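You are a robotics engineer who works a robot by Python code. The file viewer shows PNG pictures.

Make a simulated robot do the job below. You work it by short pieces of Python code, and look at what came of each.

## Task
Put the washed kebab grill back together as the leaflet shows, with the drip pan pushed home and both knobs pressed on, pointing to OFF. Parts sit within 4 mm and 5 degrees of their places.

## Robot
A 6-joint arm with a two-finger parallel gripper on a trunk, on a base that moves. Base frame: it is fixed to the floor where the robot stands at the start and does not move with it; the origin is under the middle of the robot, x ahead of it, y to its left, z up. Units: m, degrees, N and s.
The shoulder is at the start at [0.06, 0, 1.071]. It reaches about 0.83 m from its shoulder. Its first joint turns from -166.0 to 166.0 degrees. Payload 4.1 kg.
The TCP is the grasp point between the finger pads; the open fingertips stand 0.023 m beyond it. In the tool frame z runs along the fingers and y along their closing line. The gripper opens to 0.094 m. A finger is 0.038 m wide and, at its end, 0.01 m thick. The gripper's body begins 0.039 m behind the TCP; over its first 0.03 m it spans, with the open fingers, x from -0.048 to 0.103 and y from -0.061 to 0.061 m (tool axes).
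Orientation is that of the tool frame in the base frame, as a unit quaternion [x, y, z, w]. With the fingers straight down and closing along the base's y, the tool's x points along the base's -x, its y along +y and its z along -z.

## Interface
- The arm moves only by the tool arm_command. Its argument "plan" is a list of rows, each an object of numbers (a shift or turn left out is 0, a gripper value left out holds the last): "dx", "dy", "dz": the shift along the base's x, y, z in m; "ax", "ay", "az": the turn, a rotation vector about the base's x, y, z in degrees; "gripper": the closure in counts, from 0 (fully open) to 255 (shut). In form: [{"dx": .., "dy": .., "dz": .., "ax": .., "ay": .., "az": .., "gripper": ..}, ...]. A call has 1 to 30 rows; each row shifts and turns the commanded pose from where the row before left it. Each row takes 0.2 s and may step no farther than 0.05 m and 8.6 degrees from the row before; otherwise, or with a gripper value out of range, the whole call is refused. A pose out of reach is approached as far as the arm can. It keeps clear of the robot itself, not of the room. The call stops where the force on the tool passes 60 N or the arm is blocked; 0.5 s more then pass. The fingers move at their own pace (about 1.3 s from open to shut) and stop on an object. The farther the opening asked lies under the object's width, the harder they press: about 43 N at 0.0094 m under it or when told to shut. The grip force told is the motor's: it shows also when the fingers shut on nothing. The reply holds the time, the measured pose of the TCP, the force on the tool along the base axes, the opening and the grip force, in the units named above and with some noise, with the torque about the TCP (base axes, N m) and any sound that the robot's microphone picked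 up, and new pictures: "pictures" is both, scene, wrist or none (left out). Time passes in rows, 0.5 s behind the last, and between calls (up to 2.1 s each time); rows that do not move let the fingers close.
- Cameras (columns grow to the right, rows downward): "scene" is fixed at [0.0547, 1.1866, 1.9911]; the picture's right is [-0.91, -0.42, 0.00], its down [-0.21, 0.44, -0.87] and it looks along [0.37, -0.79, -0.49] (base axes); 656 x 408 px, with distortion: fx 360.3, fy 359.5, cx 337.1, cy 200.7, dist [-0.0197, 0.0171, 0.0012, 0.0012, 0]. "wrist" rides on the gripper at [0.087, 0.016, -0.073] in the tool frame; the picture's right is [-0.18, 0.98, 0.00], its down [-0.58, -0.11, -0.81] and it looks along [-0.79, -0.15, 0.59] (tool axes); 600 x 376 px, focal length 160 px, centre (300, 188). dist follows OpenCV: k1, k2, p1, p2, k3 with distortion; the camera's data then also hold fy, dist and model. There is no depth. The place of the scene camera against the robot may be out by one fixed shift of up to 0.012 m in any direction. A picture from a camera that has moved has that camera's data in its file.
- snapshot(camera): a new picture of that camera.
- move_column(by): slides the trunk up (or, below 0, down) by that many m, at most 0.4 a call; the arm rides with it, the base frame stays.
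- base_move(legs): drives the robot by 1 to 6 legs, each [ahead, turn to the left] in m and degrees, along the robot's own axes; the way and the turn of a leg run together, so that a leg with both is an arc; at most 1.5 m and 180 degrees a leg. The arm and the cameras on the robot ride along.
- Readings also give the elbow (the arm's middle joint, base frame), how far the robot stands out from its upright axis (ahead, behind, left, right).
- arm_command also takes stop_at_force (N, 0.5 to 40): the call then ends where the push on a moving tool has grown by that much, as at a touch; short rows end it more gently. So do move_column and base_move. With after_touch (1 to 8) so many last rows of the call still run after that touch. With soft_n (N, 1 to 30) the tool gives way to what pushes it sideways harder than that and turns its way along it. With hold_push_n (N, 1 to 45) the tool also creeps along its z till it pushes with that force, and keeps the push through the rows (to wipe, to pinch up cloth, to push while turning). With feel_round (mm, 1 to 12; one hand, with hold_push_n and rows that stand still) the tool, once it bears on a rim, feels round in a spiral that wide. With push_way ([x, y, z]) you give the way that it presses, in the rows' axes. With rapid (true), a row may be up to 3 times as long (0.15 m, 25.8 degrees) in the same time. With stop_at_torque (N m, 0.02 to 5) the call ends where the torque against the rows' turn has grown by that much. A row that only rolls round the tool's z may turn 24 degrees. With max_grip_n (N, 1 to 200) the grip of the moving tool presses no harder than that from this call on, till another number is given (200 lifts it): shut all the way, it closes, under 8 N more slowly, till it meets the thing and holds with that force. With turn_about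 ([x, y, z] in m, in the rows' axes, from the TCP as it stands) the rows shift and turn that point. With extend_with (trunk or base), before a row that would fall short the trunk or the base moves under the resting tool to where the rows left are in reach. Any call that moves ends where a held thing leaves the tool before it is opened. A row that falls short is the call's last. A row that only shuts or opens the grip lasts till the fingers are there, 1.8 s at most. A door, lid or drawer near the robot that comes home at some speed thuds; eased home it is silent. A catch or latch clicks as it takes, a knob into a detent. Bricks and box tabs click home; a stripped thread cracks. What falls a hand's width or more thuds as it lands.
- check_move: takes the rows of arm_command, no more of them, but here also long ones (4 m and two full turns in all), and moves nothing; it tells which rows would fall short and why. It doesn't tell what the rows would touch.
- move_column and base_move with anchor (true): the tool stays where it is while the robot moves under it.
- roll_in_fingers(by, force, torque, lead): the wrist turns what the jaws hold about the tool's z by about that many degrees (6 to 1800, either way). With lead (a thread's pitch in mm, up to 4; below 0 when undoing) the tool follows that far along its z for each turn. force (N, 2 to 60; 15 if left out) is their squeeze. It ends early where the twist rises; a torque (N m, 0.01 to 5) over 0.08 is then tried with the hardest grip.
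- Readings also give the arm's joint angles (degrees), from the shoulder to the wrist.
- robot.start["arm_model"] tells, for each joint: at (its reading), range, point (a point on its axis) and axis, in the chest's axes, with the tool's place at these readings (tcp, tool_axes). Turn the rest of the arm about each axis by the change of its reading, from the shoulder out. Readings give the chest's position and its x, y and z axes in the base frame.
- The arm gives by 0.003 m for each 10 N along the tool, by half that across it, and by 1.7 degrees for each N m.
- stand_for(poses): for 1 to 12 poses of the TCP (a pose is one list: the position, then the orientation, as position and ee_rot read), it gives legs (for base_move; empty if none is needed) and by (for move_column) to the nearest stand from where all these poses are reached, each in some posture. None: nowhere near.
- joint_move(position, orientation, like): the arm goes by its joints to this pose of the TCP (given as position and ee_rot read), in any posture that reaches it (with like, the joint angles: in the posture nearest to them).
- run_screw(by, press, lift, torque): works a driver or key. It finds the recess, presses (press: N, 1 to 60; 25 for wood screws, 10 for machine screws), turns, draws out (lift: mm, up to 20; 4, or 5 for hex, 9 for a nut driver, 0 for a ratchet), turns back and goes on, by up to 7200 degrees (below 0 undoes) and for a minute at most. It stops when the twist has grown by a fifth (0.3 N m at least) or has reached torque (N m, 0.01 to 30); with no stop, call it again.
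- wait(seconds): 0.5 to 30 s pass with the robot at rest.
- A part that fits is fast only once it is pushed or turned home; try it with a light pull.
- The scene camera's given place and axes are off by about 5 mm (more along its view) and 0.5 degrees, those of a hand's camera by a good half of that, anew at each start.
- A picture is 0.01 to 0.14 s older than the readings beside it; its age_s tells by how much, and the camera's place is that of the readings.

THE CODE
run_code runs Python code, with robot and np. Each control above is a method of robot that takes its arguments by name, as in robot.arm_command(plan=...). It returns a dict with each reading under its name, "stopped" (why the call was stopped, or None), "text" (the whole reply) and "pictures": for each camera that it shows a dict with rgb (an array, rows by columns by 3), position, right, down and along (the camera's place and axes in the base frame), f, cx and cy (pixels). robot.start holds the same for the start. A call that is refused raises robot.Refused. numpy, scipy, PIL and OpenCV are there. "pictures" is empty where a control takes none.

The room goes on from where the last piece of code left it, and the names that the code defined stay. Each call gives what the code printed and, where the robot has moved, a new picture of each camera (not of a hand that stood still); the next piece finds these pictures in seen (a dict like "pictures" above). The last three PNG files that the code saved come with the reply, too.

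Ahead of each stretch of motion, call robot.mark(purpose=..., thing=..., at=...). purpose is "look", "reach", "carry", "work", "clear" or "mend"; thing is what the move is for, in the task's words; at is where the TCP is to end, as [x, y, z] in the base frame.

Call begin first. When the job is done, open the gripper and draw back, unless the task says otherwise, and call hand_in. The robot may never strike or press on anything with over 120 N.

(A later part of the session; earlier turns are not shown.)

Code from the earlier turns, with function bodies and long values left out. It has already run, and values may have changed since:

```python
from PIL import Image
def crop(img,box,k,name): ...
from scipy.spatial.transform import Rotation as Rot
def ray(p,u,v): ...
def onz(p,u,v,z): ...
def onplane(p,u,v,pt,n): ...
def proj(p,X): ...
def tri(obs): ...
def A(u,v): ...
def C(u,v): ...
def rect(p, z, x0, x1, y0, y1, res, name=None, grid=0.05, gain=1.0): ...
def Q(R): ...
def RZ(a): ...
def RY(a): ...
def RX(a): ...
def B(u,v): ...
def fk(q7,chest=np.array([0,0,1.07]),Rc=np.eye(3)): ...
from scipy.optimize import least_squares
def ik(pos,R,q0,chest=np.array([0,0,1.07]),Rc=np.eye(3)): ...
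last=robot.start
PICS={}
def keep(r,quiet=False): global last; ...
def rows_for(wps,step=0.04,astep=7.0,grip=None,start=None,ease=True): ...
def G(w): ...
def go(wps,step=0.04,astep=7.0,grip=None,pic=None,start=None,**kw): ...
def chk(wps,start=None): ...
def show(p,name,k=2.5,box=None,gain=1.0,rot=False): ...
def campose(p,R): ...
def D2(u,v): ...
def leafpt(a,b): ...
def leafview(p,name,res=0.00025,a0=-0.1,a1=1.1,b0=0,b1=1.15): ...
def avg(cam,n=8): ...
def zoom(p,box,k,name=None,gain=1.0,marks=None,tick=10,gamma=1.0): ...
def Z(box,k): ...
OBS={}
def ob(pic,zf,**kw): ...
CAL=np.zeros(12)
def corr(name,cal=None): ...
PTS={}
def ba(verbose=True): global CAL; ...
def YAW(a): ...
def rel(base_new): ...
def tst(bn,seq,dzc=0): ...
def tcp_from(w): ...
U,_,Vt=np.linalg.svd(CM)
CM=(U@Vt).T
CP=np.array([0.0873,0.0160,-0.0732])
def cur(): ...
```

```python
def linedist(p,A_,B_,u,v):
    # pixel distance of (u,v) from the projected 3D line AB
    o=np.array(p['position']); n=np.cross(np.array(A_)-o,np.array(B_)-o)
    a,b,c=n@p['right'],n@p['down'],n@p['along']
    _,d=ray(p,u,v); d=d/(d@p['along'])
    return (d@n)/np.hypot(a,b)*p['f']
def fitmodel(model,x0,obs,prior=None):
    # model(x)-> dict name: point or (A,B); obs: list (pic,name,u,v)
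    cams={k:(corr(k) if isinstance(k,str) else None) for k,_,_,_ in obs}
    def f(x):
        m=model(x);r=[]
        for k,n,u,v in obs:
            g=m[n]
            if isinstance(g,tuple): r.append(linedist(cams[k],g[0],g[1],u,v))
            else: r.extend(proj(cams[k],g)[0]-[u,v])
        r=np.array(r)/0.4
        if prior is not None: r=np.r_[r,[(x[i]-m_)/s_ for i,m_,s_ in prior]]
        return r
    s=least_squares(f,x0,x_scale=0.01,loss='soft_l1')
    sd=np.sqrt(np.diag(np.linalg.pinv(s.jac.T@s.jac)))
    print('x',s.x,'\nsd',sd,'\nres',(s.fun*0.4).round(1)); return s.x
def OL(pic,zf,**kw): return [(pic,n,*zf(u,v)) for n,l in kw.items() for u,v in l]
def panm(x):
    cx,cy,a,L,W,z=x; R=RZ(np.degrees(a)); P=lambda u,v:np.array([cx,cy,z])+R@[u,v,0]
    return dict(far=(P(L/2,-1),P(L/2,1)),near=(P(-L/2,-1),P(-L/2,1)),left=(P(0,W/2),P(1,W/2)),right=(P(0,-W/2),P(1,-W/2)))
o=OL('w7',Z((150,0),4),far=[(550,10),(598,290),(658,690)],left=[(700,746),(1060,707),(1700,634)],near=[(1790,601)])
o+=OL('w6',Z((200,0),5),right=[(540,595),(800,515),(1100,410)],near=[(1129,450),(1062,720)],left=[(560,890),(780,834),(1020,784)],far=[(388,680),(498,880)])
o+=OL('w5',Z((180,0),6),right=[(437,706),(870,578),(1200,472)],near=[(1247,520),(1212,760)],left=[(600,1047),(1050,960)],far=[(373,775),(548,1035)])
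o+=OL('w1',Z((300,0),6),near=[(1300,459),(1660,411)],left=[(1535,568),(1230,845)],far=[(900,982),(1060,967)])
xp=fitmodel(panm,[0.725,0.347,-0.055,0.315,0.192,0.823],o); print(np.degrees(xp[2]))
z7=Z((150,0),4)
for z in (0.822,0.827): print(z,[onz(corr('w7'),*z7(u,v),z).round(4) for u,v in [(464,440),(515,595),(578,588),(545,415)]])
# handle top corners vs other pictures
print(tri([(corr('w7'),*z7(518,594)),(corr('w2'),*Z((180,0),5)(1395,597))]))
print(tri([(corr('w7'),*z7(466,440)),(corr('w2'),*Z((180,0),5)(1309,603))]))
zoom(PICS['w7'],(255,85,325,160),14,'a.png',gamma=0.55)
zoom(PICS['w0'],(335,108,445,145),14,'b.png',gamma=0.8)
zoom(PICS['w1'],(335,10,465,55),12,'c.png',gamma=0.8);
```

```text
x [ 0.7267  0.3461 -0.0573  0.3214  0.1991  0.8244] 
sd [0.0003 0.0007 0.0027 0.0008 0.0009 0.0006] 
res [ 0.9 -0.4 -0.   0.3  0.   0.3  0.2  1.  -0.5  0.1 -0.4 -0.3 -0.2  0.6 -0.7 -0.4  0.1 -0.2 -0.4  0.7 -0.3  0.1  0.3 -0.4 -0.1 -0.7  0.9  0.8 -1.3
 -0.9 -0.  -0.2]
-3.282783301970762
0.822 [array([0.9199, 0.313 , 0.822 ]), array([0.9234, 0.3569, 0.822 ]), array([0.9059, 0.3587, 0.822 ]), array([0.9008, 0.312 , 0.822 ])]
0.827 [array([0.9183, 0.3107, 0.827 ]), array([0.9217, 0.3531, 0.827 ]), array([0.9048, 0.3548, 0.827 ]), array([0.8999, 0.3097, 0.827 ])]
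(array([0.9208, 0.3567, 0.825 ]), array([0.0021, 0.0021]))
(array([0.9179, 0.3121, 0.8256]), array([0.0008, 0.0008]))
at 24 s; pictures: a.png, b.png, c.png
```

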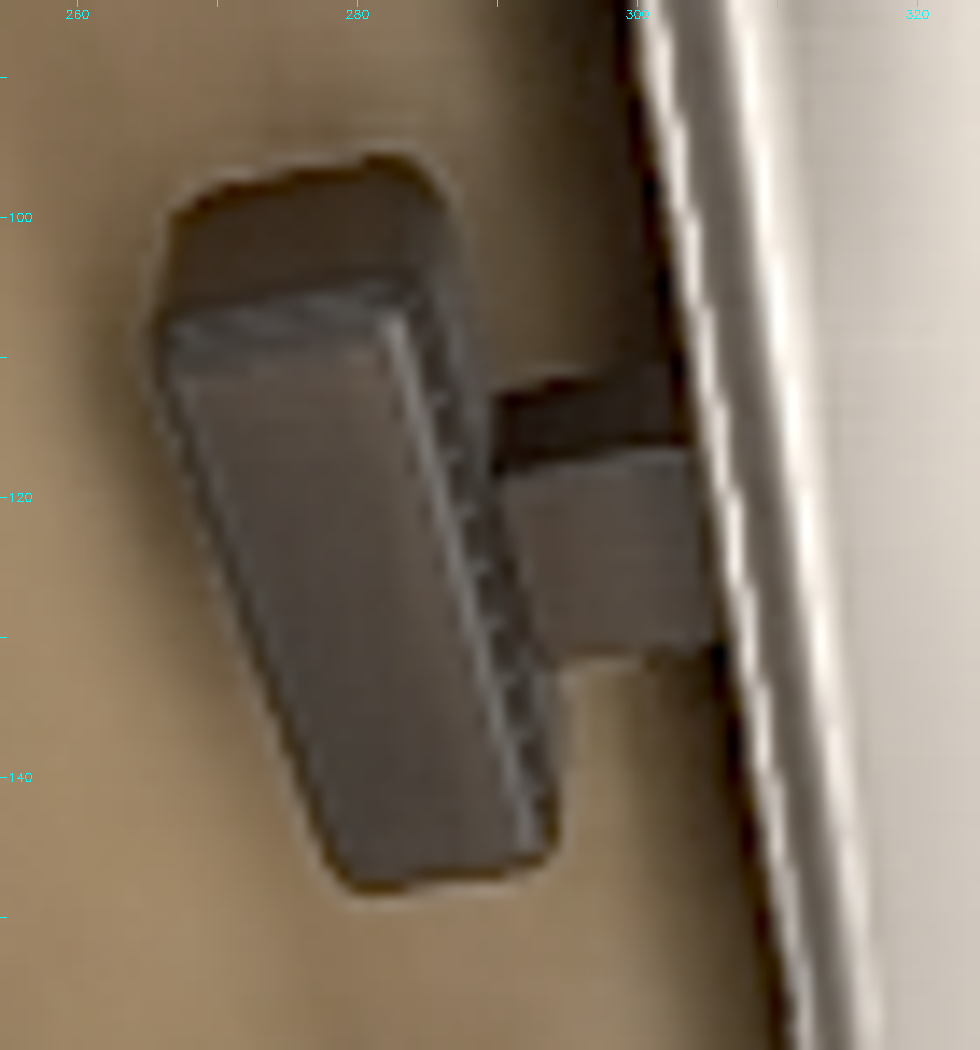

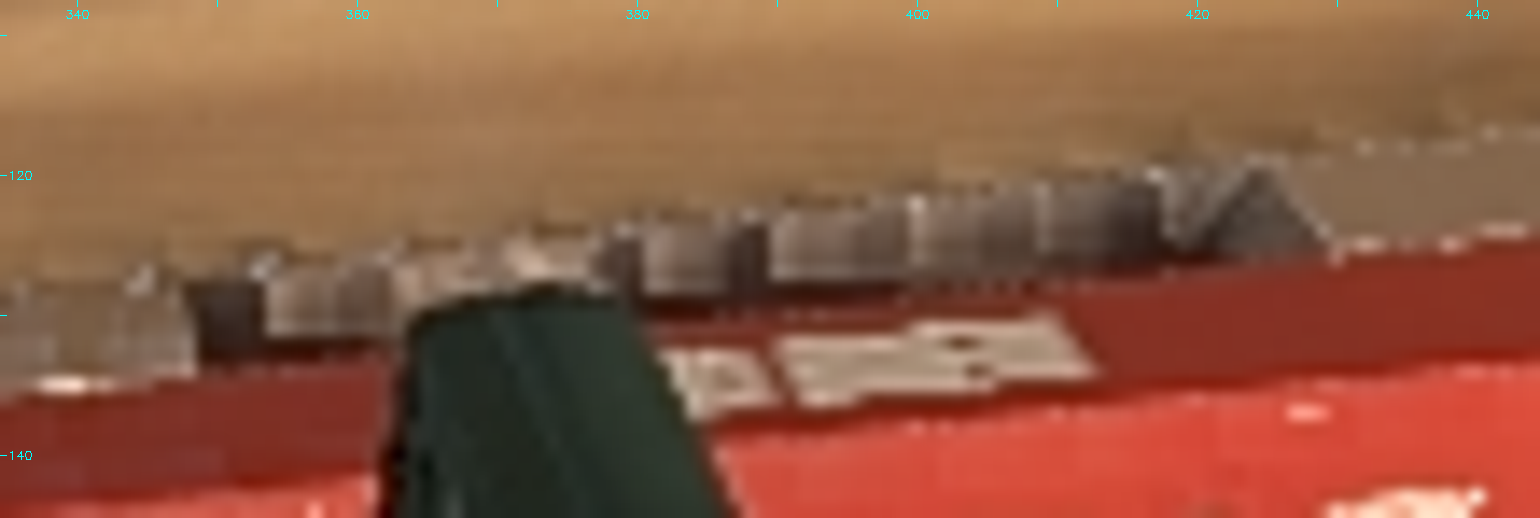

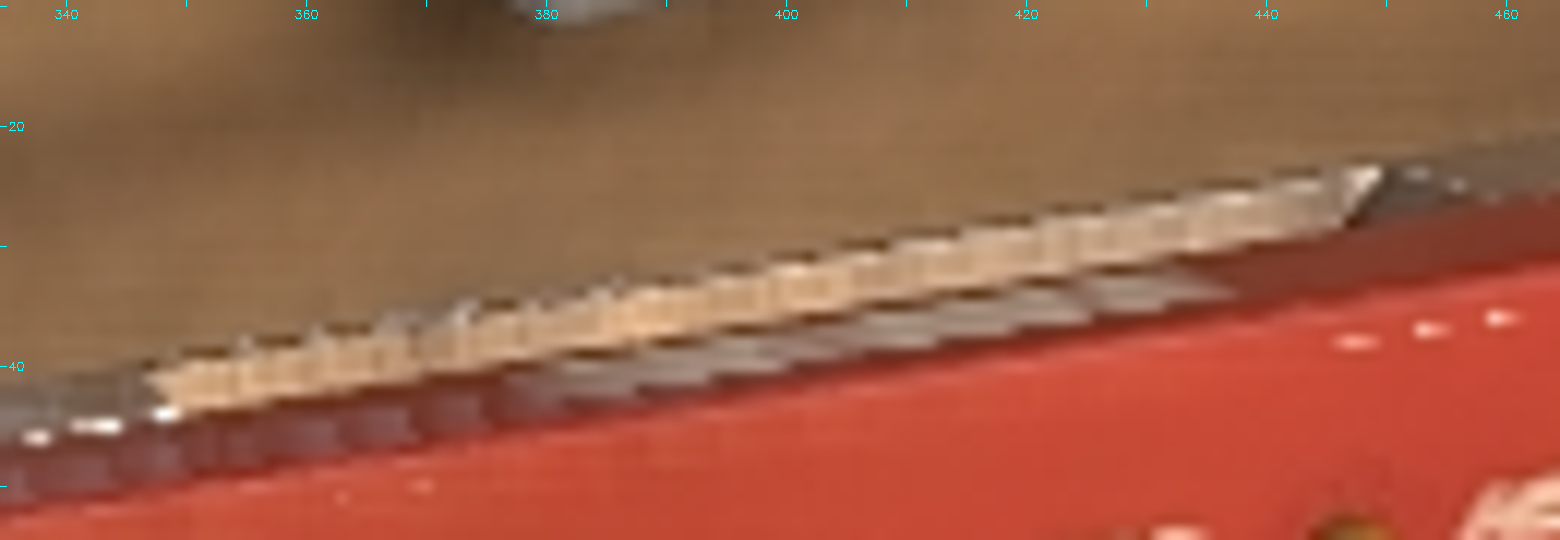

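```python
GY=-3.3; RG=RZ(GY)
GO=(PTS['topFL']+PTS['topFR']+PTS['topBL']+PTS['topBR'])/4; GO[2]=0
def toG(P): return RG.T@(np.array(P)-GO)
def fromG(u,v,z): return GO+RG@np.array([u,v,z])
for n in ['redFL','redFR','redBL','redBR','redbotL','topFL','topFR','topBL','topBR','inFL','inBL','pegFL','pegFR','pegBL','bpegL','bpegR','sockL','sockR','stemL','offL','offR']: print(n,toG(PTS[n]))
F0=fromG(-0.2035,0,0); nx=RG[:,0]
za=Z((335,108),14); zb=Z((335,10),12)
for nm,k,uv in [('L bot','w0',za(1268,168)),('L top','w0',za(1335,250)),('R bot','w0',za(183,285)),('R top','w0',za(195,372)),('L bot','w1',zb(1385,168)),('L top','w1',zb(1490,198)),('R bot','w1',zb(145,378)),('R top','w1',zb(168,412))]:
    print(nm,k,toG(onplane(corr(k),*uv,F0,nx)))
print('left wall floor line',[toG(onz(corr('w0'),*za(u,v),0.803)) for u,v in [(1268,168),(1200,235)]],[toG(onz(corr('w1'),*zb(u,v),0.803)) for u,v in [(1385,168),(1345,225)]])
# inner guide walls, seen in w2 and w4
z2=Z((180,0),5)
for z in (0.803,0.843): print(z,[toG(onz(corr('w2'),*z2(u,v),z)).round(4) for u,v in [(1018,0),(950,235),(1062,0),(988,232),(288,0),(368,288),(305,0),(384,285)]])
```

```text
redFL [-0.2046  0.1791  0.8867]
redFR [-0.2028 -0.1794  0.883 ]
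redBL [-0.136   0.182   0.8847]
redBR [-0.1372 -0.1793  0.8864]
redbotL [-0.2043  0.1783  0.8482]
topFL [-0.1372  0.1797  0.9374]
topFR [-0.1355 -0.1804  0.9348]
topBL [0.1364 0.1805 0.9361]
topBR [ 0.1363 -0.1797  0.938 ]
inFL [-0.1172  0.1758  0.9389]
inBL [0.1179 0.1783 0.9363]
pegFL [-0.1273  0.1397  0.9495]
pegFR [-0.1285 -0.1411  0.9496]
pegBL [0.1277 0.1408 0.9472]
bpegL [0.0859 0.0808 0.8718]
bpegR [ 0.0858 -0.0795  0.8719]
sockL [0.1472 0.12   0.9376]
sockR [ 0.1475 -0.1197  0.9376]
stemL [-0.1746  0.0793  0.9001]
offL [-0.1447  0.0802  0.887 ]
offR [-0.1451 -0.0803  0.8878]
L bot w0 [-0.2035  0.1084  0.8179]
L top w0 [-0.2035  0.108   0.8461]
R bot w0 [-0.2035 -0.1033  0.8168]
R top w0 [-0.2035 -0.1063  0.846 ]
L bot w1 [-0.2035  0.1088  0.8144]
L top w1 [-0.2035  0.1112  0.8412]
R bot w1 [-0.2035 -0.1067  0.8194]
R top w1 [-0.2035 -0.1067  0.842 ]
left wall floor line [array([-0.1931,  0.1199,  0.803 ]), array([-0.1787,  0.1132,  0.803 ])] [array([-0.2009,  0.1162,  0.803 ]), array([-0.1938,  0.1135,  0.803 ])]
0.803 [array([0.0394, 0.1078, 0.803 ]), array([0.0977, 0.1078, 0.803 ]), array([0.0402, 0.1213, 0.803 ]), array([0.0977, 0.1217, 0.803 ]), array([ 0.0267, -0.1086,  0.803 ]), array([ 0.0996, -0.108 ,  0.803 ]), array([ 0.027 , -0.1037,  0.803 ]), array([ 0.0991, -0.1018,  0.803 ])]
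0.843 [array([0.0268, 0.0921, 0.843 ]), array([0.0784, 0.0921, 0.843 ]), array([0.0275, 0.1041, 0.843 ]), array([0.0785, 0.1044, 0.843 ]), array([ 0.0156, -0.0996,  0.843 ]), array([ 0.0802, -0.0991,  0.843 ]), array([ 0.0158, -0.0953,  0.843 ]), array([ 0.0797, -0.0936,  0.843 ])]
at 24 s; pictures: none, as the robot has not moved
```

```python
zs=Z((185,195),7)
print([toG(onplane(corr('S0'),*zs(u,v),fromG(0,0.18,0),RG[:,1])).round(4) for u,v in [(800,712),(900,755),(1075,828),(1185,872),(1098,790),(1193,832),(1098,757),(1200,793),(900,612)]])
Rp=YAW(86.72)
go([([0.9025,0.3355,0.838],Rp)],step=0.025,grip=G(0.06))
r=go([([0.9025,0.3355,0.818],Rp)],step=0.005,stop_at_force=3)
print(cur()[0])
```

```text
[array([0.0784, 0.18  , 0.8182]), array([0.0024, 0.18  , 0.8162]), array([-0.1238,  0.18  ,  0.8148]), array([-0.1991,  0.18  ,  0.8155]), array([-0.1394,  0.18  ,  0.8548]), array([-0.2034,  0.18  ,  0.8514]), array([-0.1391,  0.18  ,  0.882 ]), array([-0.2069,  0.18  ,  0.8853]), array([-0.0018,  0.18  ,  0.9381])]
t 25.0 stop None p [0.9023 0.3356 0.8396] F [0.5, -0.4, 0.1] T [0.02, 0.01, 0.02] open 0.0599 grip 0.0
   q [-13.6, 73.7, 0.0, 52.1, 0.1, 54.0, -81.2] base [0.2421, 0.2845, -8.0] chest [0.2422, 0.2849, 1.1315]
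   >> joints allow a turn about the tool's z of: [250.0, -90.0]
t 26.6 stop stopped in row 5: the force on the tool changed by as much as was asked; the commanded pose now lies on the row's line, as far along as the tool got p [0.9046 0.3354 0.8265] F [0.2, -0.8, 0.4] T [0.01, 0.05, -0.01] open 0.0599 grip 0.0
   q [-13.6, 76.2, 0.0, 49.2, -0.1, 54.8, -81.1] base [0.2421, 0.2845, -8.0] chest [0.2423, 0.285, 1.1315]
   >> joints allow a turn about the tool's z of: [250.0, -90.0] | stopped in row 5: the force on the tool changed by as much as was asked; the commanded pose now lies on the row's line, as far along as the tool got
[0.9038 0.3354 0.8264]
at 27 s; pictures: scene, wrist
```

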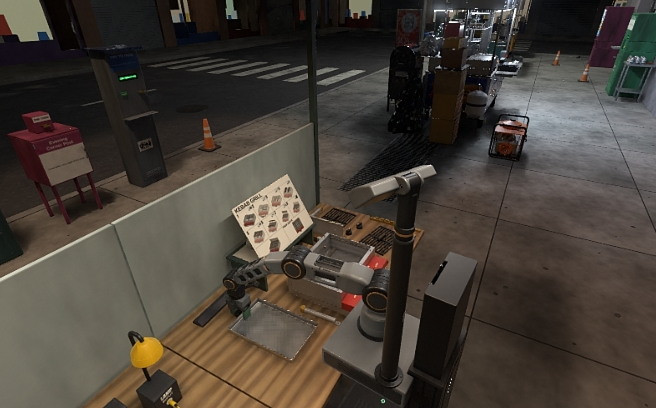

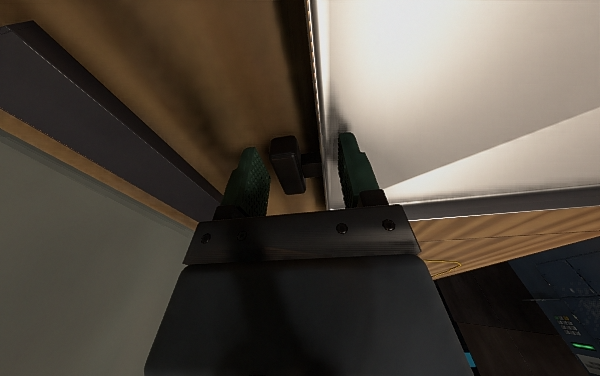

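```python
PICS['w8']=avg('wrist',3)
keep(robot.arm_command(plan=[dict(dx=-0.001,dz=0.002),dict(gripper=255)]))
PICS['w9']=avg('wrist',3); T9=cur(); print(T9)
robot.mark(purpose="carry",thing="drip pan",at=[0.33,-0.008,0.846])
go([([0.895,0.3355,0.88],Rp)],step=0.02)
keep(robot.wait(seconds=0.5))
PICS['w10']=avg('wrist',3); T10=cur(); print(T10)
a=zoom(PICS['w9'],(250,0,600,230),4,None,gamma=0.8); b=zoom(PICS['w10'],(250,0,600,230),4,None,gamma=0.8)
Image.fromarray(a).save('a.png');Image.fromarray(b).save('b.png')
```

```text
t 27.6 stop None p [0.9029 0.3351 0.8281] F [0.0, 1.4, 0.1] T [-0.04, 0.02, 0.01] open 0.0378 grip 43.0
   q [-13.6, 75.6, 0.0, 50.1, -0.1, 54.7, -81.1] base [0.2421, 0.2845, -8.0] chest [0.2422, 0.285, 1.1315]
   >> joints allow a turn about the tool's z of: [250.0, -90.0]
(array([0.9034, 0.3348, 0.8292]), array([[-0.0582, -0.9983, -0.0041],
       [-0.9983,  0.0583, -0.0036],
       [ 0.0039,  0.0039, -1.    ]]))
t 29.1 stop None p [0.8946 0.3361 0.8805] F [-0.1, -0.3, -4.4] T [-0.02, -0.55, -0.02] open 0.0378 grip 42.9
   q [-13.7, 66.4, 0.0, 58.9, 0.5, 54.3, -81.4] base [0.2421, 0.2845, -8.0] chest [0.2424, 0.285, 1.1315]
   >> joints allow a turn about the tool's z of: [250.0, -90.0]
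t 29.6 stop None p [0.8953 0.3374 0.8796] F [0.2, 0.4, -3.3] T [-0.06, -0.57, 0.0] open 0.0378 grip 42.4
   q [-13.7, 66.6, 0.0, 58.5, 0.3, 54.6, -81.2] base [0.2421, 0.2845, -8.0] chest [0.2425, 0.285, 1.1315]
   >> mean force: [-0.01, 0.01, -3.27]
(array([0.8955, 0.3358, 0.8802]), array([[-0.0578, -0.9983,  0.003 ],
       [-0.9983,  0.0578,  0.0029],
       [-0.003 , -0.0029, -1.    ]]))
at 30 s; pictures: scene, wrist, a.png, b.png
```

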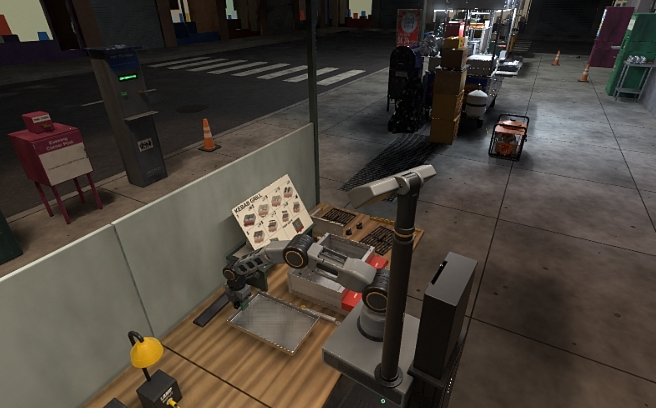

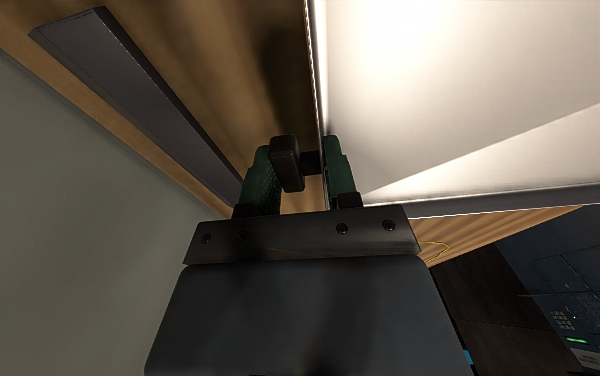

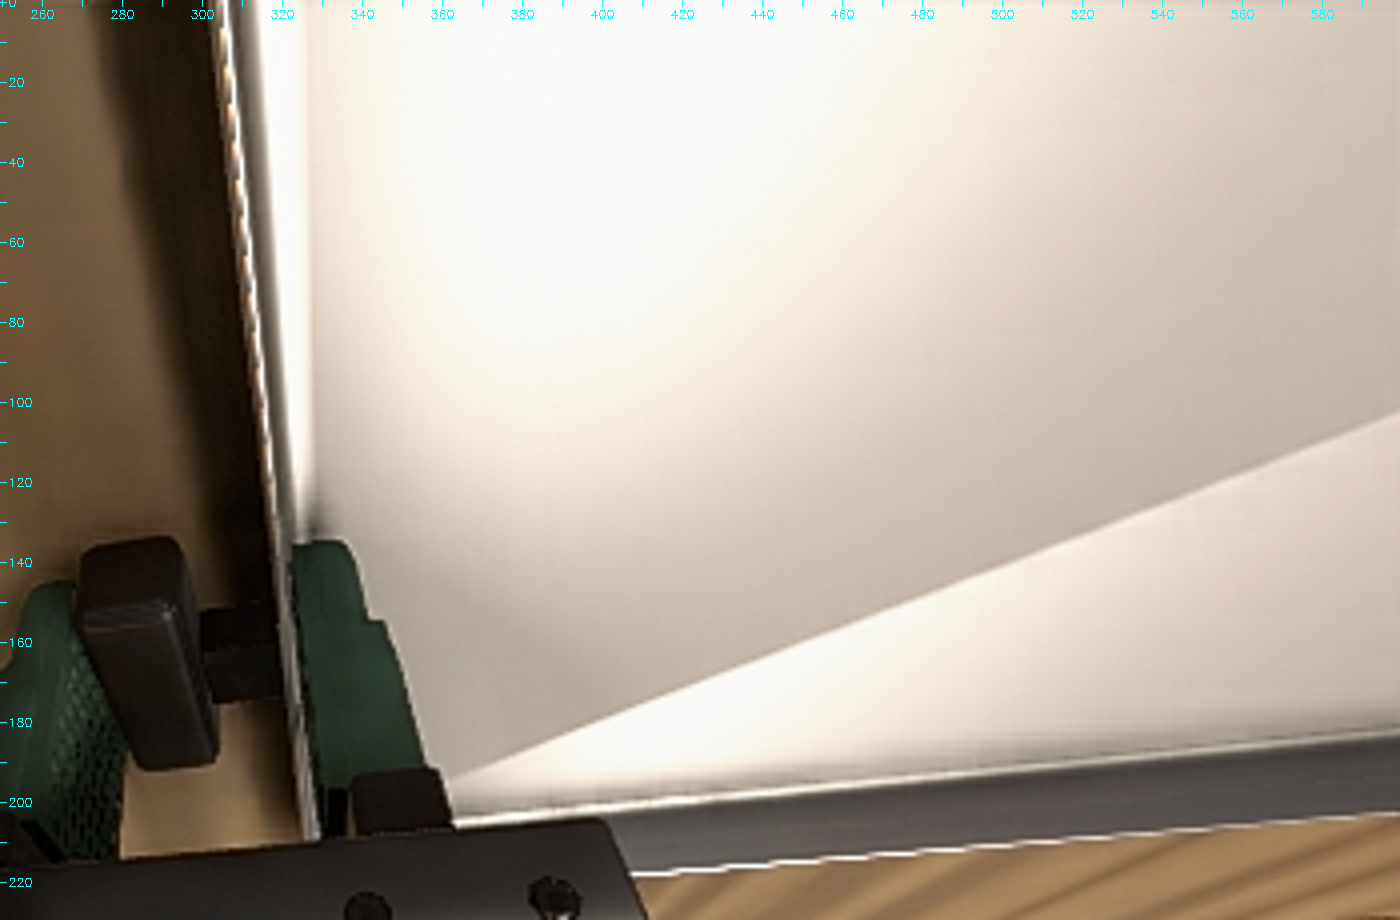

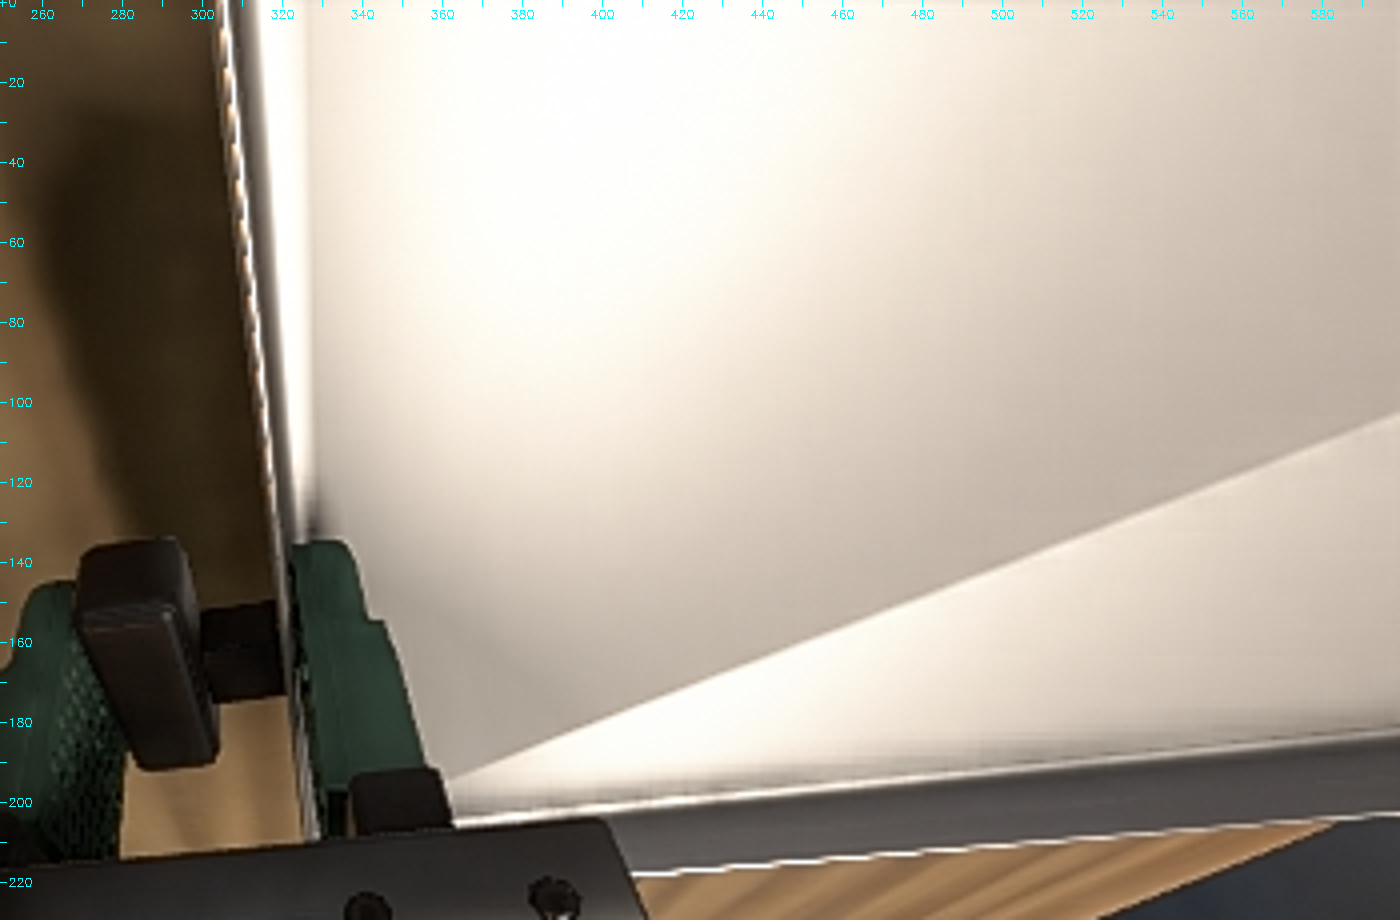

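```python
def ridge_v(p,us,v0f,half=4):
    g=np.asarray(p['rgb'],float).mean(2); out=[]
    for u in us:
        v0=int(round(v0f(u))); s=g[v0-half:v0+half+1,u]; i=np.argmax(s)
        lo=max(i-2,0);w=np.clip(s[lo:i+3]-min(max(s[:i].min() if i else 0,s[i:].min()),s[i]-1),0,None)
        out.append((u,v0-half+lo+(w*np.arange(len(w))).sum()/w.sum()))
    return np.array(out)
def ridge_u(p,vs,u0f,half=2):
    q=dict(rgb=np.transpose(p['rgb'],(1,0,2))); return ridge_v(q,vs,u0f,half)[:,::-1]
for k in ('w8','w9','w10'):
    a=ridge_v(PICS[k],range(415,598),lambda u:218-(u-410)*15/190); c=np.polyfit(a[:,0],a[:,1],1)
    P=[onz(corr(k),u,np.polyval(c,u),0.8244+(0.051 if k=='w10' else 0)) for u in (415,598)]
    print(k,np.polyval(c,[415,598]),P,np.degrees(np.arctan2(P[0][1]-P[1][1],P[0][0]-P[1][0])))
    b=ridge_u(PICS[k],range(5,125),lambda v:305.5+v*11.5/120); c=np.polyfit(b[:,1],b[:,0],1)
    P=[onz(corr(k),np.polyval(c,v),v,0.8244+(0.051 if k=='w10' else 0)) for v in (5,125)]
    print('   ',np.polyval(c,[5,125]),P,np.degrees(np.arctan2(P[0][0]-P[1][0],P[1][1]-P[0][1])))
a=ridge_v(PICS['w7'],list(range(325,355))+list(range(420,575)),lambda u:186-(u-325)*28/250); c=np.polyfit(a[:,0],a[:,1],1)
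P=[onz(corr('w7'),u,np.polyval(c,u),0.8244) for u in (325,575)];print(P,np.degrees(np.arctan2(P[0][1]-P[1][1],P[0][0]-P[1][0])))
S2=avg('scene',8); PICS['S2']=S2
```

```text
w8 [219.7186 205.5028] [array([0.7952, 0.4425, 0.8244]), array([0.6239, 0.455 , 0.8244])] -4.1967999491062455
    [307.9727 319.4731] [array([0.8821, 0.2544, 0.8244]), array([0.8844, 0.2972, 0.8244])] -3.13599193345898
w9 [217.7584 203.217 ] [array([0.7932, 0.4427, 0.8244]), array([0.6197, 0.4552, 0.8244])] -4.123170704504565
    [305.9352 318.0251] [array([0.8823, 0.2538, 0.8244]), array([0.8848, 0.2982, 0.8244])] -3.2239948888735137
w10 [217.835  203.2101] [array([0.7854, 0.4438, 0.8754]), array([0.616 , 0.453 , 0.8754])] -3.0948150866743838
    [305.9427 318.018 ] [array([0.8746, 0.2548, 0.8754]), array([0.877 , 0.2991, 0.8754])] -3.1976059597865842
[array([0.8801, 0.4353, 0.8244]), array([0.5804, 0.4555, 0.8244])] -3.841897461367146
at 30 s; pictures: none, as the robot has not moved
```

```python
from scipy.sparse import lil_matrix
SYM={}  # name -> (group, su, sv)
def sym(group,**kw):
    for n,s in kw.items(): SYM[n]=(group,)+s
sym('redF',redFL=(1,1),redFR=(1,-1)); sym('redB',redBL=(1,1),redBR=(1,-1))
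sym('top',topFL=(-1,1),topFR=(-1,-1),topBL=(1,1),topBR=(1,-1))
sym('in',inFL=(-1,1),inBL=(1,1),inFR=(-1,-1),inBR=(1,-1))
sym('peg',pegFL=(-1,1),pegFR=(-1,-1),pegBL=(1,1),pegBR=(1,-1))
sym('bpeg',bpegL=(1,1),bpegR=(1,-1)); sym('sock',sockL=(1,1),sockR=(1,-1)); sym('stem',stemL=(1,1),stemR=(1,-1)); sym('off',offL=(1,1),offR=(1,-1)); sym('jet',jetL=(1,1),jetR=(1,-1))
GP=dict(redF=[-.2037,.18,.885],redB=[-.1365,.18,.885],top=[.1364,.18,.936],peg=[.128,.14,.948],bpeg=[.086,.08,.872],sock=[.147,.12,.9376],stem=[-.1746,.08,.9],off=[-.145,.08,.887]); GP['in']=[.1175,.177,.937]
LINES=[]  # (pic,name,u,v) for pan rim
LINES+=[x for x in o if x[0] in('w5','w6')]
for k,us,vf in (('w7',list(range(325,355,10))+list(range(420,575,15)),lambda u:186-(u-325)*28/250),('w8',range(415,598,15),lambda u:219.7-(u-415)*14.2/183)):
    a=ridge_v(PICS[k],range(us[0],us[-1]),vf); a=a[(a[:,0]<355)|(a[:,0]>=415)]; c=np.polyfit(a[:,0],a[:,1],1); LINES+=[(k,'left',u,np.polyval(c,u)) for u in us]
for k,vs,uf in (('w8',range(5,125),lambda v:307.5+v*11.5/120),('w7',range(5,170),lambda v:287.5+v*27.5/172)):
    b=ridge_u(PICS[k],vs,uf); c=np.polyfit(b[:,1],b[:,0],1); LINES+=[(k,'far',np.polyval(c,v),v) for v in list(vs)[::20]]
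LINES+=[('w7','near',*Z((150,0),4)(1790,600))]
PERT={}; FC=0.0
def corr(name,cal=None,pert=None,fc=None):
    p=PICS[name] if isinstance(name,str) else name
    cal=CAL if cal is None else cal
    scene=p.get('dist') is not None
    c=(cal[6:12] if scene else cal[:6]).copy()
    if pert is None and isinstance(name,str): pert=PERT.get(name)
    if pert is not None: c=c+pert
    M=np.array([p['right'],p['down'],p['along']],float).T
    U,_,Vt=np.linalg.svd(M); M=U@Vt
    M2=M@Rot.from_rotvec(c[:3]).as_matrix()
    q=dict(p); q['position']=np.array(p['position'])+M@c[3:]; q['right'],q['down'],q['along']=M2.T
    if not scene: q['f']=p['f']*(1+(FC if fc is None else fc))
    return q
def ba2(verbose=(),ps=(0.05,0.0004),fsig=0.003):
    global CAL,GO,GY,RG,xp,FC
    groups=list(GP); free=[n for n in OBS if (n not in SYM or SYM[n][0] not in GP) and len(OBS[n])>=2]
    names=[n for n in OBS if n in SYM and SYM[n][0] in GP]+free
    wp=sorted({k for n in names for k in OBS[n] if k[0]=='w'}|{l[0] for l in LINES})
    bypic={}
    for i,n in enumerate(names):
        for k,uv in OBS[n].items(): bypic.setdefault(k,[]).append((i,*uv))
    bypic={k:np.array(v) for k,v in bypic.items()}
    Xf=[PTS[n] if n in PTS else tri([(corr(k),*uv) for k,uv in OBS[n].items()])[0] for n in free]
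    x0=np.r_[CAL,FC,GO[:2],np.radians(GY),xp,np.ravel([GP[g] for g in groups]),np.ravel(Xf),np.ravel([PERT.get(k,np.zeros(6)) for k in wp])]
    ng=22+3*len(groups); nf=ng+3*len(free)
    sig=np.r_[[np.radians(.4)]*3,[.003]*3,[np.radians(.5)]*3,[.01]*3,fsig]
    psig=np.tile(np.r_[[np.radians(ps[0])]*3,[ps[1]]*3],len(wp))
    def pts(x):
        R=RZ(np.degrees(x[15])); g=dict(zip(groups,x[22:ng].reshape(-1,3)))
        X=[np.r_[x[13:15],0]+R@(g[SYM[n][0]]*[SYM[n][1],SYM[n][2],1]) for n in names[:len(names)-len(free)]]
        return np.vstack([X,x[ng:nf].reshape(-1,3)])
    def f(x):
        X=pts(x); r=[x[:13]/sig,x[nf:]/psig]; pe=dict(zip(wp,x[nf:].reshape(-1,6)))
        cams={k:corr(k,x[:12],pe.get(k,np.zeros(6)),x[12]) for k in set(bypic)|set(wp)}
        for k,a in bypic.items(): r.append(((proj(cams[k],X[a[:,0].astype(int)])-a[:,1:])/0.4).ravel())
        m=panm(x[16:22]); r.append([linedist(cams[k],*m[n],u,v)/0.4 for k,n,u,v in LINES])
        r.append([(x[12+10+3*groups.index('top')+2]-x[22+3*groups.index('in')+2])/0.0003])
        return np.concatenate(r)
    s=least_squares(f,x0,loss='soft_l1',x_scale=0.003,max_nfev=30); x=s.x
    sd=np.sqrt(np.diag(np.linalg.pinv(s.jac.T@s.jac)))
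    CAL=x[:12];FC=x[12];GO=np.r_[x[13:15],0];GY=np.degrees(x[15]);RG=RZ(GY);xp=x[16:22]
    for g,v in zip(groups,x[22:ng].reshape(-1,3)): GP[g]=v
    for k,v in zip(wp,x[nf:].reshape(-1,6)): PERT[k]=v
    for n,X in zip(names,pts(x)): PTS[n]=X
    print('cost',s.cost,len(s.fun),'wrist rot',np.degrees(CAL[:3]),'t',CAL[3:6],'sd',np.degrees(sd[:3]),sd[3:6],'f',FC,sd[12]); print('scene',np.degrees(CAL[6:9]),CAL[9:])
    print('grill',GO,GY,'sd',sd[13:15],np.degrees(sd[15]),'pan',xp,np.degrees(xp[2]))
    for g in groups: print('  ',g,GP[g])
    for n in (names if verbose is True else verbose): print(n.ljust(8),PTS[n],{k:round(float(np.linalg.norm(proj(corr(k),PTS[n])[0]-uv)),1) for k,uv in OBS[n].items()})
import time; t0=time.time()
ba2(['topBL','redFL','redFR','tabc','b1eye','stemL']); print(time.time()-t0)
for k in PERT: print(k,np.degrees(PERT[k][:3]).round(2),(PERT[k][3:]*1000).round(1))
```

```text
cost 66.45864322520782 422 wrist rot [-0.3489  0.5211  0.0282] t [-0.0006 -0.0012 -0.0024] sd [0.1058 0.0866 0.0771] [0.0008 0.0026 0.0017] f -0.00012047662874678153 0.002246859801869082
scene [-0.0635  0.3565 -0.1042] [ 0.0047 -0.0078  0.0007]
grill [ 0.6282 -0.028   0.    ] -3.201550005689465 sd [0.0006 0.0006] 0.0909197212440714 pan [ 0.7262  0.3463 -0.0585  0.3206  0.2001  0.8227] -3.3529715358123022
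   redF [-0.2041  0.1795  0.8845]
   redB [-0.1372  0.1794  0.8853]
   top [0.1365 0.1802 0.9355]
   peg [0.1273 0.1403 0.9468]
   bpeg [0.0858 0.0799 0.8711]
   sock [0.1471 0.1199 0.9363]
   stem [-0.1745  0.0799  0.8974]
   off [-0.145   0.0799  0.8863]
   in [0.1175 0.1775 0.9356]
topBL    [0.7745 0.1443 0.9355] {'w1': 0.7, 'w2': 1.5, 'S0': 0.6, 'w4': 1.1, 'w5': 0.1, 'w6': 0.4}
redFL    [0.4344 0.1626 0.8845] {'w1': 0.1, 'w0': 0.1, 'S0': 0.7, 'w4': 1.0}
redFR    [ 0.4144 -0.1958  0.8845] {'w1': 0.4, 'w0': 0.1, 'S0': 1.5}
tabc     [ 0.3299 -0.6593  0.7984] {'w1': 0.2, 'w0': 0.3, 'S0': 0.2}
b1eye    [0.4969 0.2029 0.8061] {'w5': 0.0, 'S0': 0.2}
stemL    [0.4584 0.0615 0.8974] {'w1': 0.5, 'w0': 0.4, 'w4': 0.3}
7.862351179122925
w0 [-0.03  0.01 -0.01] [-0.1  0.2 -0. ]
w1 [-0.01  0.03  0.03] [ 0.3  0.2 -0.3]
w2 [ 0.01 -0.03  0.04] [-0.2 -0.2  0.1]
w4 [ 0.02 -0.01 -0.05] [-0.  -0.3  0.2]
w5 [ 0.01  0.01 -0.01] [-0.   0.1  0. ]
w6 [0.02 0.   0.01] [ 0.2 -0.5 -0. ]
w7 [-0.02  0.01  0.01] [ 0.1  0.5 -0.1]
w8 [ 0.   -0.01 -0.03] [-0.3 -0.1  0.1]
at 30 s; pictures: none, as the robot has not moved
```

```python
for k in ('w8','w9'):
    a=ridge_v(PICS[k],range(415,598),lambda u:218-(u-410)*15/190); c=np.polyfit(a[:,0],a[:,1],1)
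    P=[onz(corr(k),u,np.polyval(c,u),xp[5]) for u in (415,598)]
    print(k,P,np.degrees(np.arctan2(P[0][1]-P[1][1],P[0][0]-P[1][0])))
    b=ridge_u(PICS[k],range(5,125),lambda v:306.5+v*11.5/120); c=np.polyfit(b[:,1],b[:,0],1)
    P=[onz(corr(k),np.polyval(c,v),v,xp[5]) for v in (5,125)]
    print('   ',P,np.degrees(np.arctan2(P[0][0]-P[1][0],P[1][1]-P[0][1])))
# pan frame: origin at the centre of the rim, x towards its leading end
Rpan0=RZ(np.degrees(xp[2])+180); ppan0=np.array([xp[0]+0.0002,xp[1],xp[5]])
p9,R9=T9
panH_R=R9.T@Rpan0; panH_p=R9.T@(ppan0-p9); print(panH_R,panH_p)
def pan_pose(p,R): return p+R@panH_p,R@panH_R
def tool_for_pan(pc,Rc):
    R=Rc@panH_R.T; return pc-R@panH_p,R
def PH(phi): return YAW(phi-90)
wps=[([0.84,0.30,1.0],PH(170)),([0.75,0.0,1.015],PH(130)),([0.52,-0.22,1.015],PH(75)),([0.23,-0.2,1.01],PH(25))]
rows,poses=rows_for(wps,0.045,7); print(len(rows))
for p,R in poses[::2]:
    pc,Rc=pan_pose(p,R); cs=np.array([pc+Rc@[a*.16,b*.1,0] for a,b in ((1,1),(1,0),(1,-1),(0,1),(0,-1))])
    print(p.round(3),'min dist to arm axis',np.hypot(cs[:,0]-0.302,cs[:,1]-0.277).min().round(3),'pan bottom',round(pc[2]-0.024,3),'y min',cs[:,1].min().round(3))
print(robot.check_move(plan=rows[:30])['text'])
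```

```text
w8 [array([0.7946, 0.4421, 0.8227]), array([0.6262, 0.4523, 0.8227])] -3.4900487260036828
    [array([0.8813, 0.2541, 0.8227]), array([0.8838, 0.2971, 0.8227])] -3.318358755092715
w9 [array([0.7921, 0.443 , 0.8227]), array([0.6208, 0.4535, 0.8227])] -3.523297621467742
    [array([0.8814, 0.2536, 0.8227]), array([0.884 , 0.2982, 0.8227])] -3.289137931136641
[[-0.0002  1.      0.0039]
 [ 1.      0.0002  0.0039]
 [ 0.0039  0.0039 -1.    ]] [-0.0012  0.1773  0.0072]
27
[0.888 0.334 0.901] min dist to arm axis 0.243 pan bottom 0.869 y min 0.249
[0.856 0.316 0.98 ] min dist to arm axis 0.207 pan bottom 0.949 y min 0.242
[0.819 0.256 1.006] min dist to arm axis 0.166 pan bottom 0.975 y min 0.219
[0.798 0.17  1.011] min dist to arm axis 0.156 pan bottom 0.98 y min 0.171
[0.779 0.085 1.014] min dist to arm axis 0.163 pan bottom 0.983 y min 0.119
[0.751 0.002 1.015] min dist to arm axis 0.176 pan bottom 0.984 y min 0.073
[ 0.708 -0.07   1.015] min dist to arm axis 0.189 pan bottom 0.984 y min 0.044
[ 0.655 -0.139  1.015] min dist to arm axis 0.21 pan bottom 0.984 y min 0.01
[ 0.592 -0.195  1.015] min dist to arm axis 0.235 pan bottom 0.984 y min -0.018
[ 0.525 -0.22   1.015] min dist to arm axis 0.254 pan bottom 0.984 y min -0.072
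[ 0.455 -0.22   1.015] min dist to arm axis 0.269 pan bottom 0.983 y min -0.109
[ 0.378 -0.217  1.013] min dist to arm axis 0.285 pan bottom 0.982 y min -0.151
[ 0.295 -0.21   1.011] min dist to arm axis 0.3 pan bottom 0.98 y min -0.191
[ 0.23 -0.2   1.01] min dist to arm axis 0.311 pan bottom 0.979 y min -0.217
every row is in reach
at 30 s; pictures: scene, wrist
```

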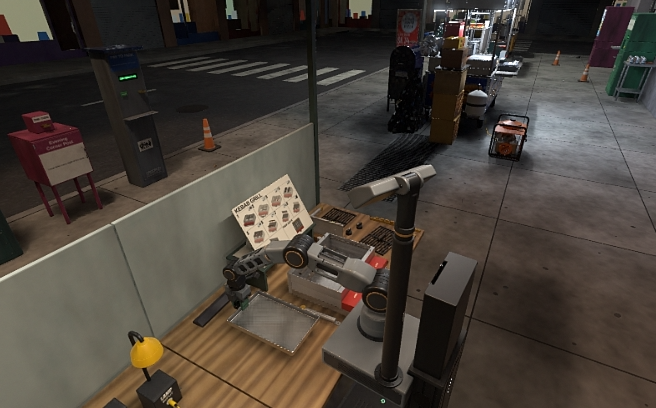

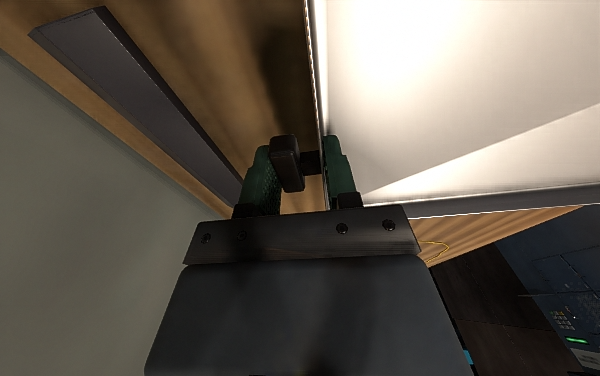

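```python
F0=fromG(GP['redF'][0],0,0); nx=RG[:,0]
for nm,k,uv in [('L bot','w0',za(1268,168)),('L top','w0',za(1335,250)),('R bot','w0',za(183,285)),('R top','w0',za(195,372)),('L bot','w1',zb(1385,168)),('L top','w1',zb(1490,198)),('R bot','w1',zb(145,378)),('R top','w1',zb(168,412))]:
    pass
za=Z((335,108),14); zb=Z((335,10),12)
for nm,k,uv in [('L bot','w0',za(1268,168)),('L top','w0',za(1335,250)),('R bot','w0',za(183,285)),('R top','w0',za(195,372)),('mid floor','w0',za(920,205)),('mid under','w0',za(920,190)),('mid top','w0',za(920,300)),('L bot','w1',zb(1385,168)),('L top','w1',zb(1490,198)),('R bot','w1',zb(145,378)),('R top','w1',zb(168,412))]:
    print(nm,k,toG(onplane(corr(k),*uv,F0,nx)))
print([toG(onplane(corr('S0'),*zs(u,v),fromG(0,0.18,0),RG[:,1])).round(4) for u,v in [(800,712),(900,755),(1075,828),(1185,872),(1098,790),(1193,832)]])
for z in (0.815,0.845): print(z,[toG(onz(corr('w2'),*z2(u,v),z)).round(4) for u,v in [(1018,0),(950,235),(1062,0),(988,232),(288,0),(368,288),(305,0),(384,285)]])
z4=Z((220,0),6)
print('w4 left wall: floor edge',[toG(onz(corr('w4'),*z4(u,v),0.815)).round(4) for u,v in [(630,776),(1000,706)]],'top edge',[toG(onz(corr('w4'),*z4(u,v),0.845)).round(4) for u,v in [(630,817),(1040,744)]],'right top edge',[toG(onz(corr('w4'),*z4(u,v),0.845)).round(4) for u,v in [(560,52),(700,7),(415,100)]])
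def pan_at(ulead,v=0,zr=0.8425,dyaw=0,pitch=0):
    Rc=RG@RZ(dyaw)@RY(pitch); return tool_for_pan(fromG(ulead,v,zr)-Rc@[0.1603,0,0],Rc)
print(pan_at(-0.224))
go(wps,0.045,7)
```

```text
L bot w0 [-0.2041  0.107   0.8175]
L top w0 [-0.2041  0.1068  0.8456]
R bot w0 [-0.2041 -0.1038  0.8169]
R top w0 [-0.2041 -0.1065  0.8459]
mid floor w0 [-0.2041  0.0415  0.8172]
mid under w0 [-0.2041  0.0433  0.8122]
mid top w0 [-0.2041  0.0308  0.8474]
L bot w1 [-0.2041  0.1062  0.8168]
L top w1 [-0.2041  0.1089  0.8432]
R bot w1 [-0.2041 -0.1069  0.8208]
R top w1 [-0.2041 -0.1068  0.8431]
[array([0.0787, 0.18  , 0.8169]), array([0.0027, 0.18  , 0.8149]), array([-0.1236,  0.18  ,  0.8134]), array([-0.199,  0.18 ,  0.814]), array([-0.1392,  0.18  ,  0.8534]), array([-0.2032,  0.18  ,  0.8499])]
0.815 [array([0.0355, 0.1021, 0.815 ]), array([0.0915, 0.102 , 0.815 ]), array([0.0363, 0.115 , 0.815 ]), array([0.0916, 0.1152, 0.815 ]), array([ 0.0228, -0.1059,  0.815 ]), array([ 0.0931, -0.1055,  0.815 ]), array([ 0.0231, -0.1012,  0.815 ]), array([ 0.0926, -0.0996,  0.815 ])]
0.845 [array([0.026 , 0.0905, 0.845 ]), array([0.0771, 0.0904, 0.845 ]), array([0.0268, 0.1023, 0.845 ]), array([0.0771, 0.1025, 0.845 ]), array([ 0.0145, -0.099 ,  0.845 ]), array([ 0.0785, -0.0987,  0.845 ]), array([ 0.0147, -0.0947,  0.845 ]), array([ 0.078 , -0.0932,  0.845 ])]
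w4 left wall: floor edge [array([0.072 , 0.1052, 0.815 ]), array([-0.0696,  0.1042,  0.815 ])] top edge [array([0.0745, 0.1025, 0.845 ]), array([-0.0739,  0.1022,  0.845 ])] right top edge [array([ 0.0727, -0.1007,  0.845 ]), array([ 0.0422, -0.1009,  0.845 ]), array([ 0.1061, -0.1002,  0.845 ])]
(array([0.0675, 0.0045, 0.849 ]), array([[ 0.0556,  0.9984,  0.0041],
       [ 0.9984, -0.0556,  0.0036],
       [ 0.0039,  0.0039, -1.    ]]))
t 35.9 stop None p [ 0.2283 -0.2     1.0099] F [0.4, -0.3, -2.5] T [-0.27, 0.52, 0.02] open 0.0378 grip 42.3
   q [90.4, 32.7, 0.0, 97.0, -0.5, 50.2, -33.2] base [0.2421, 0.2845, -8.0] chest [0.2422, 0.2845, 1.1315]
   >> joints allow a turn about the tool's z of: [200.0, -130.0]
at 36 s; pictures: scene, wrist
```

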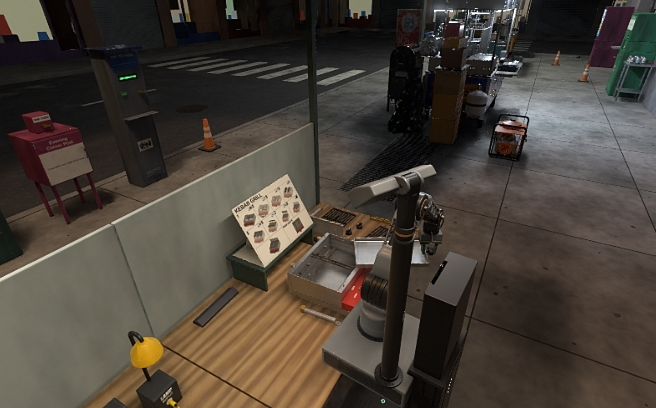

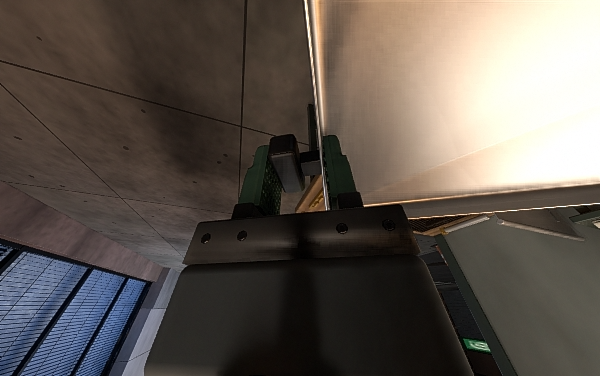

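```python
pt,Rt=pan_at(-0.222,0.0007,0.844)
wps=[([0.06,-0.06,0.99],PH(3)),([pt[0]-0.008,pt[1],0.89],Rt),(pt,Rt)]
rows,poses=rows_for(wps,0.035,7)
for p,R in poses:
    pc,Rc=pan_pose(p,R); cs=np.array([toG(pc+Rc@[a*.16,b*.1,-0.024]) for a,b in ((1,1),(1,-1))])
    print(p.round(3),cs[:,0].round(3),cs[0,2].round(3))
print(robot.check_move(plan=rows)['text'])
go(wps,0.035,7)
def panrep():
    p,R=cur(); pc,Rc=pan_pose(p,R)
    print('tcp',p,'tip L',toG(pc+Rc@[.1603,.1,0]),'tip R',toG(pc+Rc@[.1603,-.1,0]),'rear',toG(pc+Rc@[-.1603,0,0]))
    p=np.array(last['position']);R=Rot.from_quat(last['ee_rot']).as_matrix(); pc,Rc=pan_pose(p,R); print('  by reading tip',toG(pc+Rc@[.1603,0,0]))
panrep()
PICS['w11']=avg('wrist',3)
a=ridge_v(PICS['w11'],range(415,598),lambda u:218-(u-410)*15/190); print(np.polyval(np.polyfit(a[:,0],a[:,1],1),[415,598]))
```

```text
[ 0.214 -0.193  1.009] [-0.149 -0.058] 0.974
[ 0.186 -0.176  1.009] [-0.169 -0.085] 0.974
[ 0.158 -0.16   1.008] [-0.188 -0.112] 0.974
[ 0.13  -0.142  1.006] [-0.206 -0.139] 0.972
[ 0.104 -0.123  1.004] [-0.223 -0.166] 0.97
[ 0.08  -0.101  1.   ] [-0.237 -0.192] 0.967
[ 0.063 -0.074  0.994] [-0.243 -0.213] 0.961
[ 0.06  -0.045  0.981] [-0.239 -0.222] 0.949
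[ 0.06  -0.023  0.957] [-0.237 -0.225] 0.926
[ 0.061 -0.006  0.929] [-0.234 -0.227] 0.898
[0.061 0.004 0.899] [-0.231 -0.23 ] 0.868
[0.066 0.005 0.866] [-0.226 -0.226] 0.836
[0.07  0.005 0.851] [-0.222 -0.222] 0.82
every row is in reach
t 39.0 stop None p [0.0701 0.0082 0.8522] F [0.4, -0.2, -3.9] T [-0.02, 0.56, 0.02] open 0.0378 grip 42.7
   q [122.4, 40.8, 0.0, 123.7, 0.6, 16.4, -38.0] base [0.2421, 0.2845, -8.0] chest [0.2422, 0.2848, 1.1315]
   >> joints allow a turn about the tool's z of: [210.0, -130.0]
tcp [0.0707 0.0073 0.8512] tip L [-0.221   0.1033  0.8475] tip R [-0.2208 -0.0966  0.846 ] rear [-0.5415  0.003   0.8447]
  by reading tip [-0.2216  0.0045  0.8485]
[217.7338 202.7633]
at 39 s; pictures: scene, wrist
```

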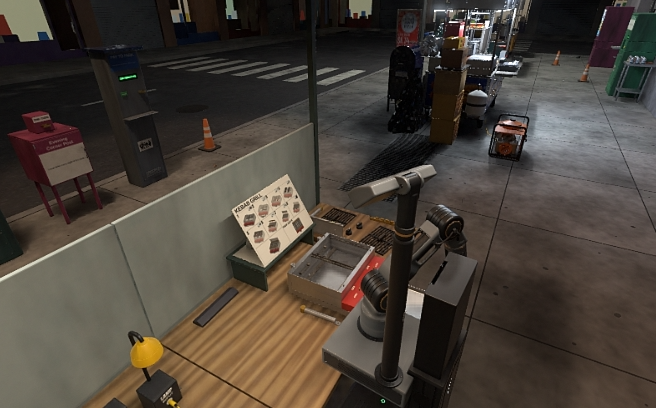

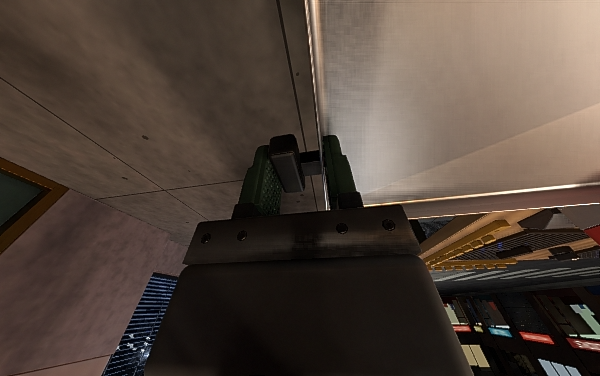

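```python
robot.mark(purpose="work",thing="drip pan",at=[0.34,-0.01,0.848])
ex=RG[:,0]; ey=RG[:,1]
def row(d,a=(0,0,0),g=None):
    r=dict(dx=float(d[0]),dy=float(d[1]),dz=float(d[2]),ax=float(a[0]),ay=float(a[1]),az=float(a[2]))
    if g is not None: r['gripper']=int(g)
    return r
ez=np.array([0,0,1.])
keep(robot.arm_command(plan=[row(ex*0.006-ey*0.0025-ez*0.001,ey*0.15),row(ex*0.004)]))
panrep()
p,R=cur(); pc,Rc=pan_pose(p,R); tip=toG(pc+Rc@[.1603,0,0])
d=ey*(0.0007-tip[1])+ez*(0.8445-tip[2]); print(d)
keep(robot.arm_command(plan=[row(ex*0.003+d)]+[row(ex*0.008)]*5,stop_at_force=5))
panrep()
```

```text
t 39.8 stop None p [0.0797 0.0042 0.8493] F [0.1, -0.1, -3.0] T [0.07, 0.54, -0.01] open 0.0378 grip 43.3
   q [121.1, 40.7, 0.0, 124.5, 2.2, 15.3, -38.2] base [0.2421, 0.2845, -8.0] chest [0.2422, 0.2848, 1.1315]
   >> joints allow a turn about the tool's z of: [210.0, -130.0]
tcp [0.0793 0.0037 0.851 ] tip L [-0.2122  0.0999  0.8464] tip R [-0.2122 -0.1001  0.8473] rear [-0.5328 -0.0001  0.8446]
  by reading tip [-0.2118  0.0005  0.8453]
[ 0.      0.0008 -0.0023]
t 42.0 stop None p [0.121  0.0035 0.8476] F [-0.1, -0.4, -3.2] T [0.02, 0.58, 0.0] open 0.0378 grip 43.1
   q [115.3, 39.6, 0.0, 129.0, 3.0, 11.8, -33.1] base [0.2421, 0.2845, -8.0] chest [0.2422, 0.2847, 1.1315]
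   >> joints allow a turn about the tool's z of: [200.0, -140.0]
tcp [0.1221 0.0026 0.8476] tip L [-0.1692  0.1006  0.8435] tip R [-0.1695 -0.0994  0.844 ] rear [-0.4899  0.0011  0.8412]
  by reading tip [-0.1705  0.0017  0.844 ]
at 42 s; pictures: scene, wrist
```

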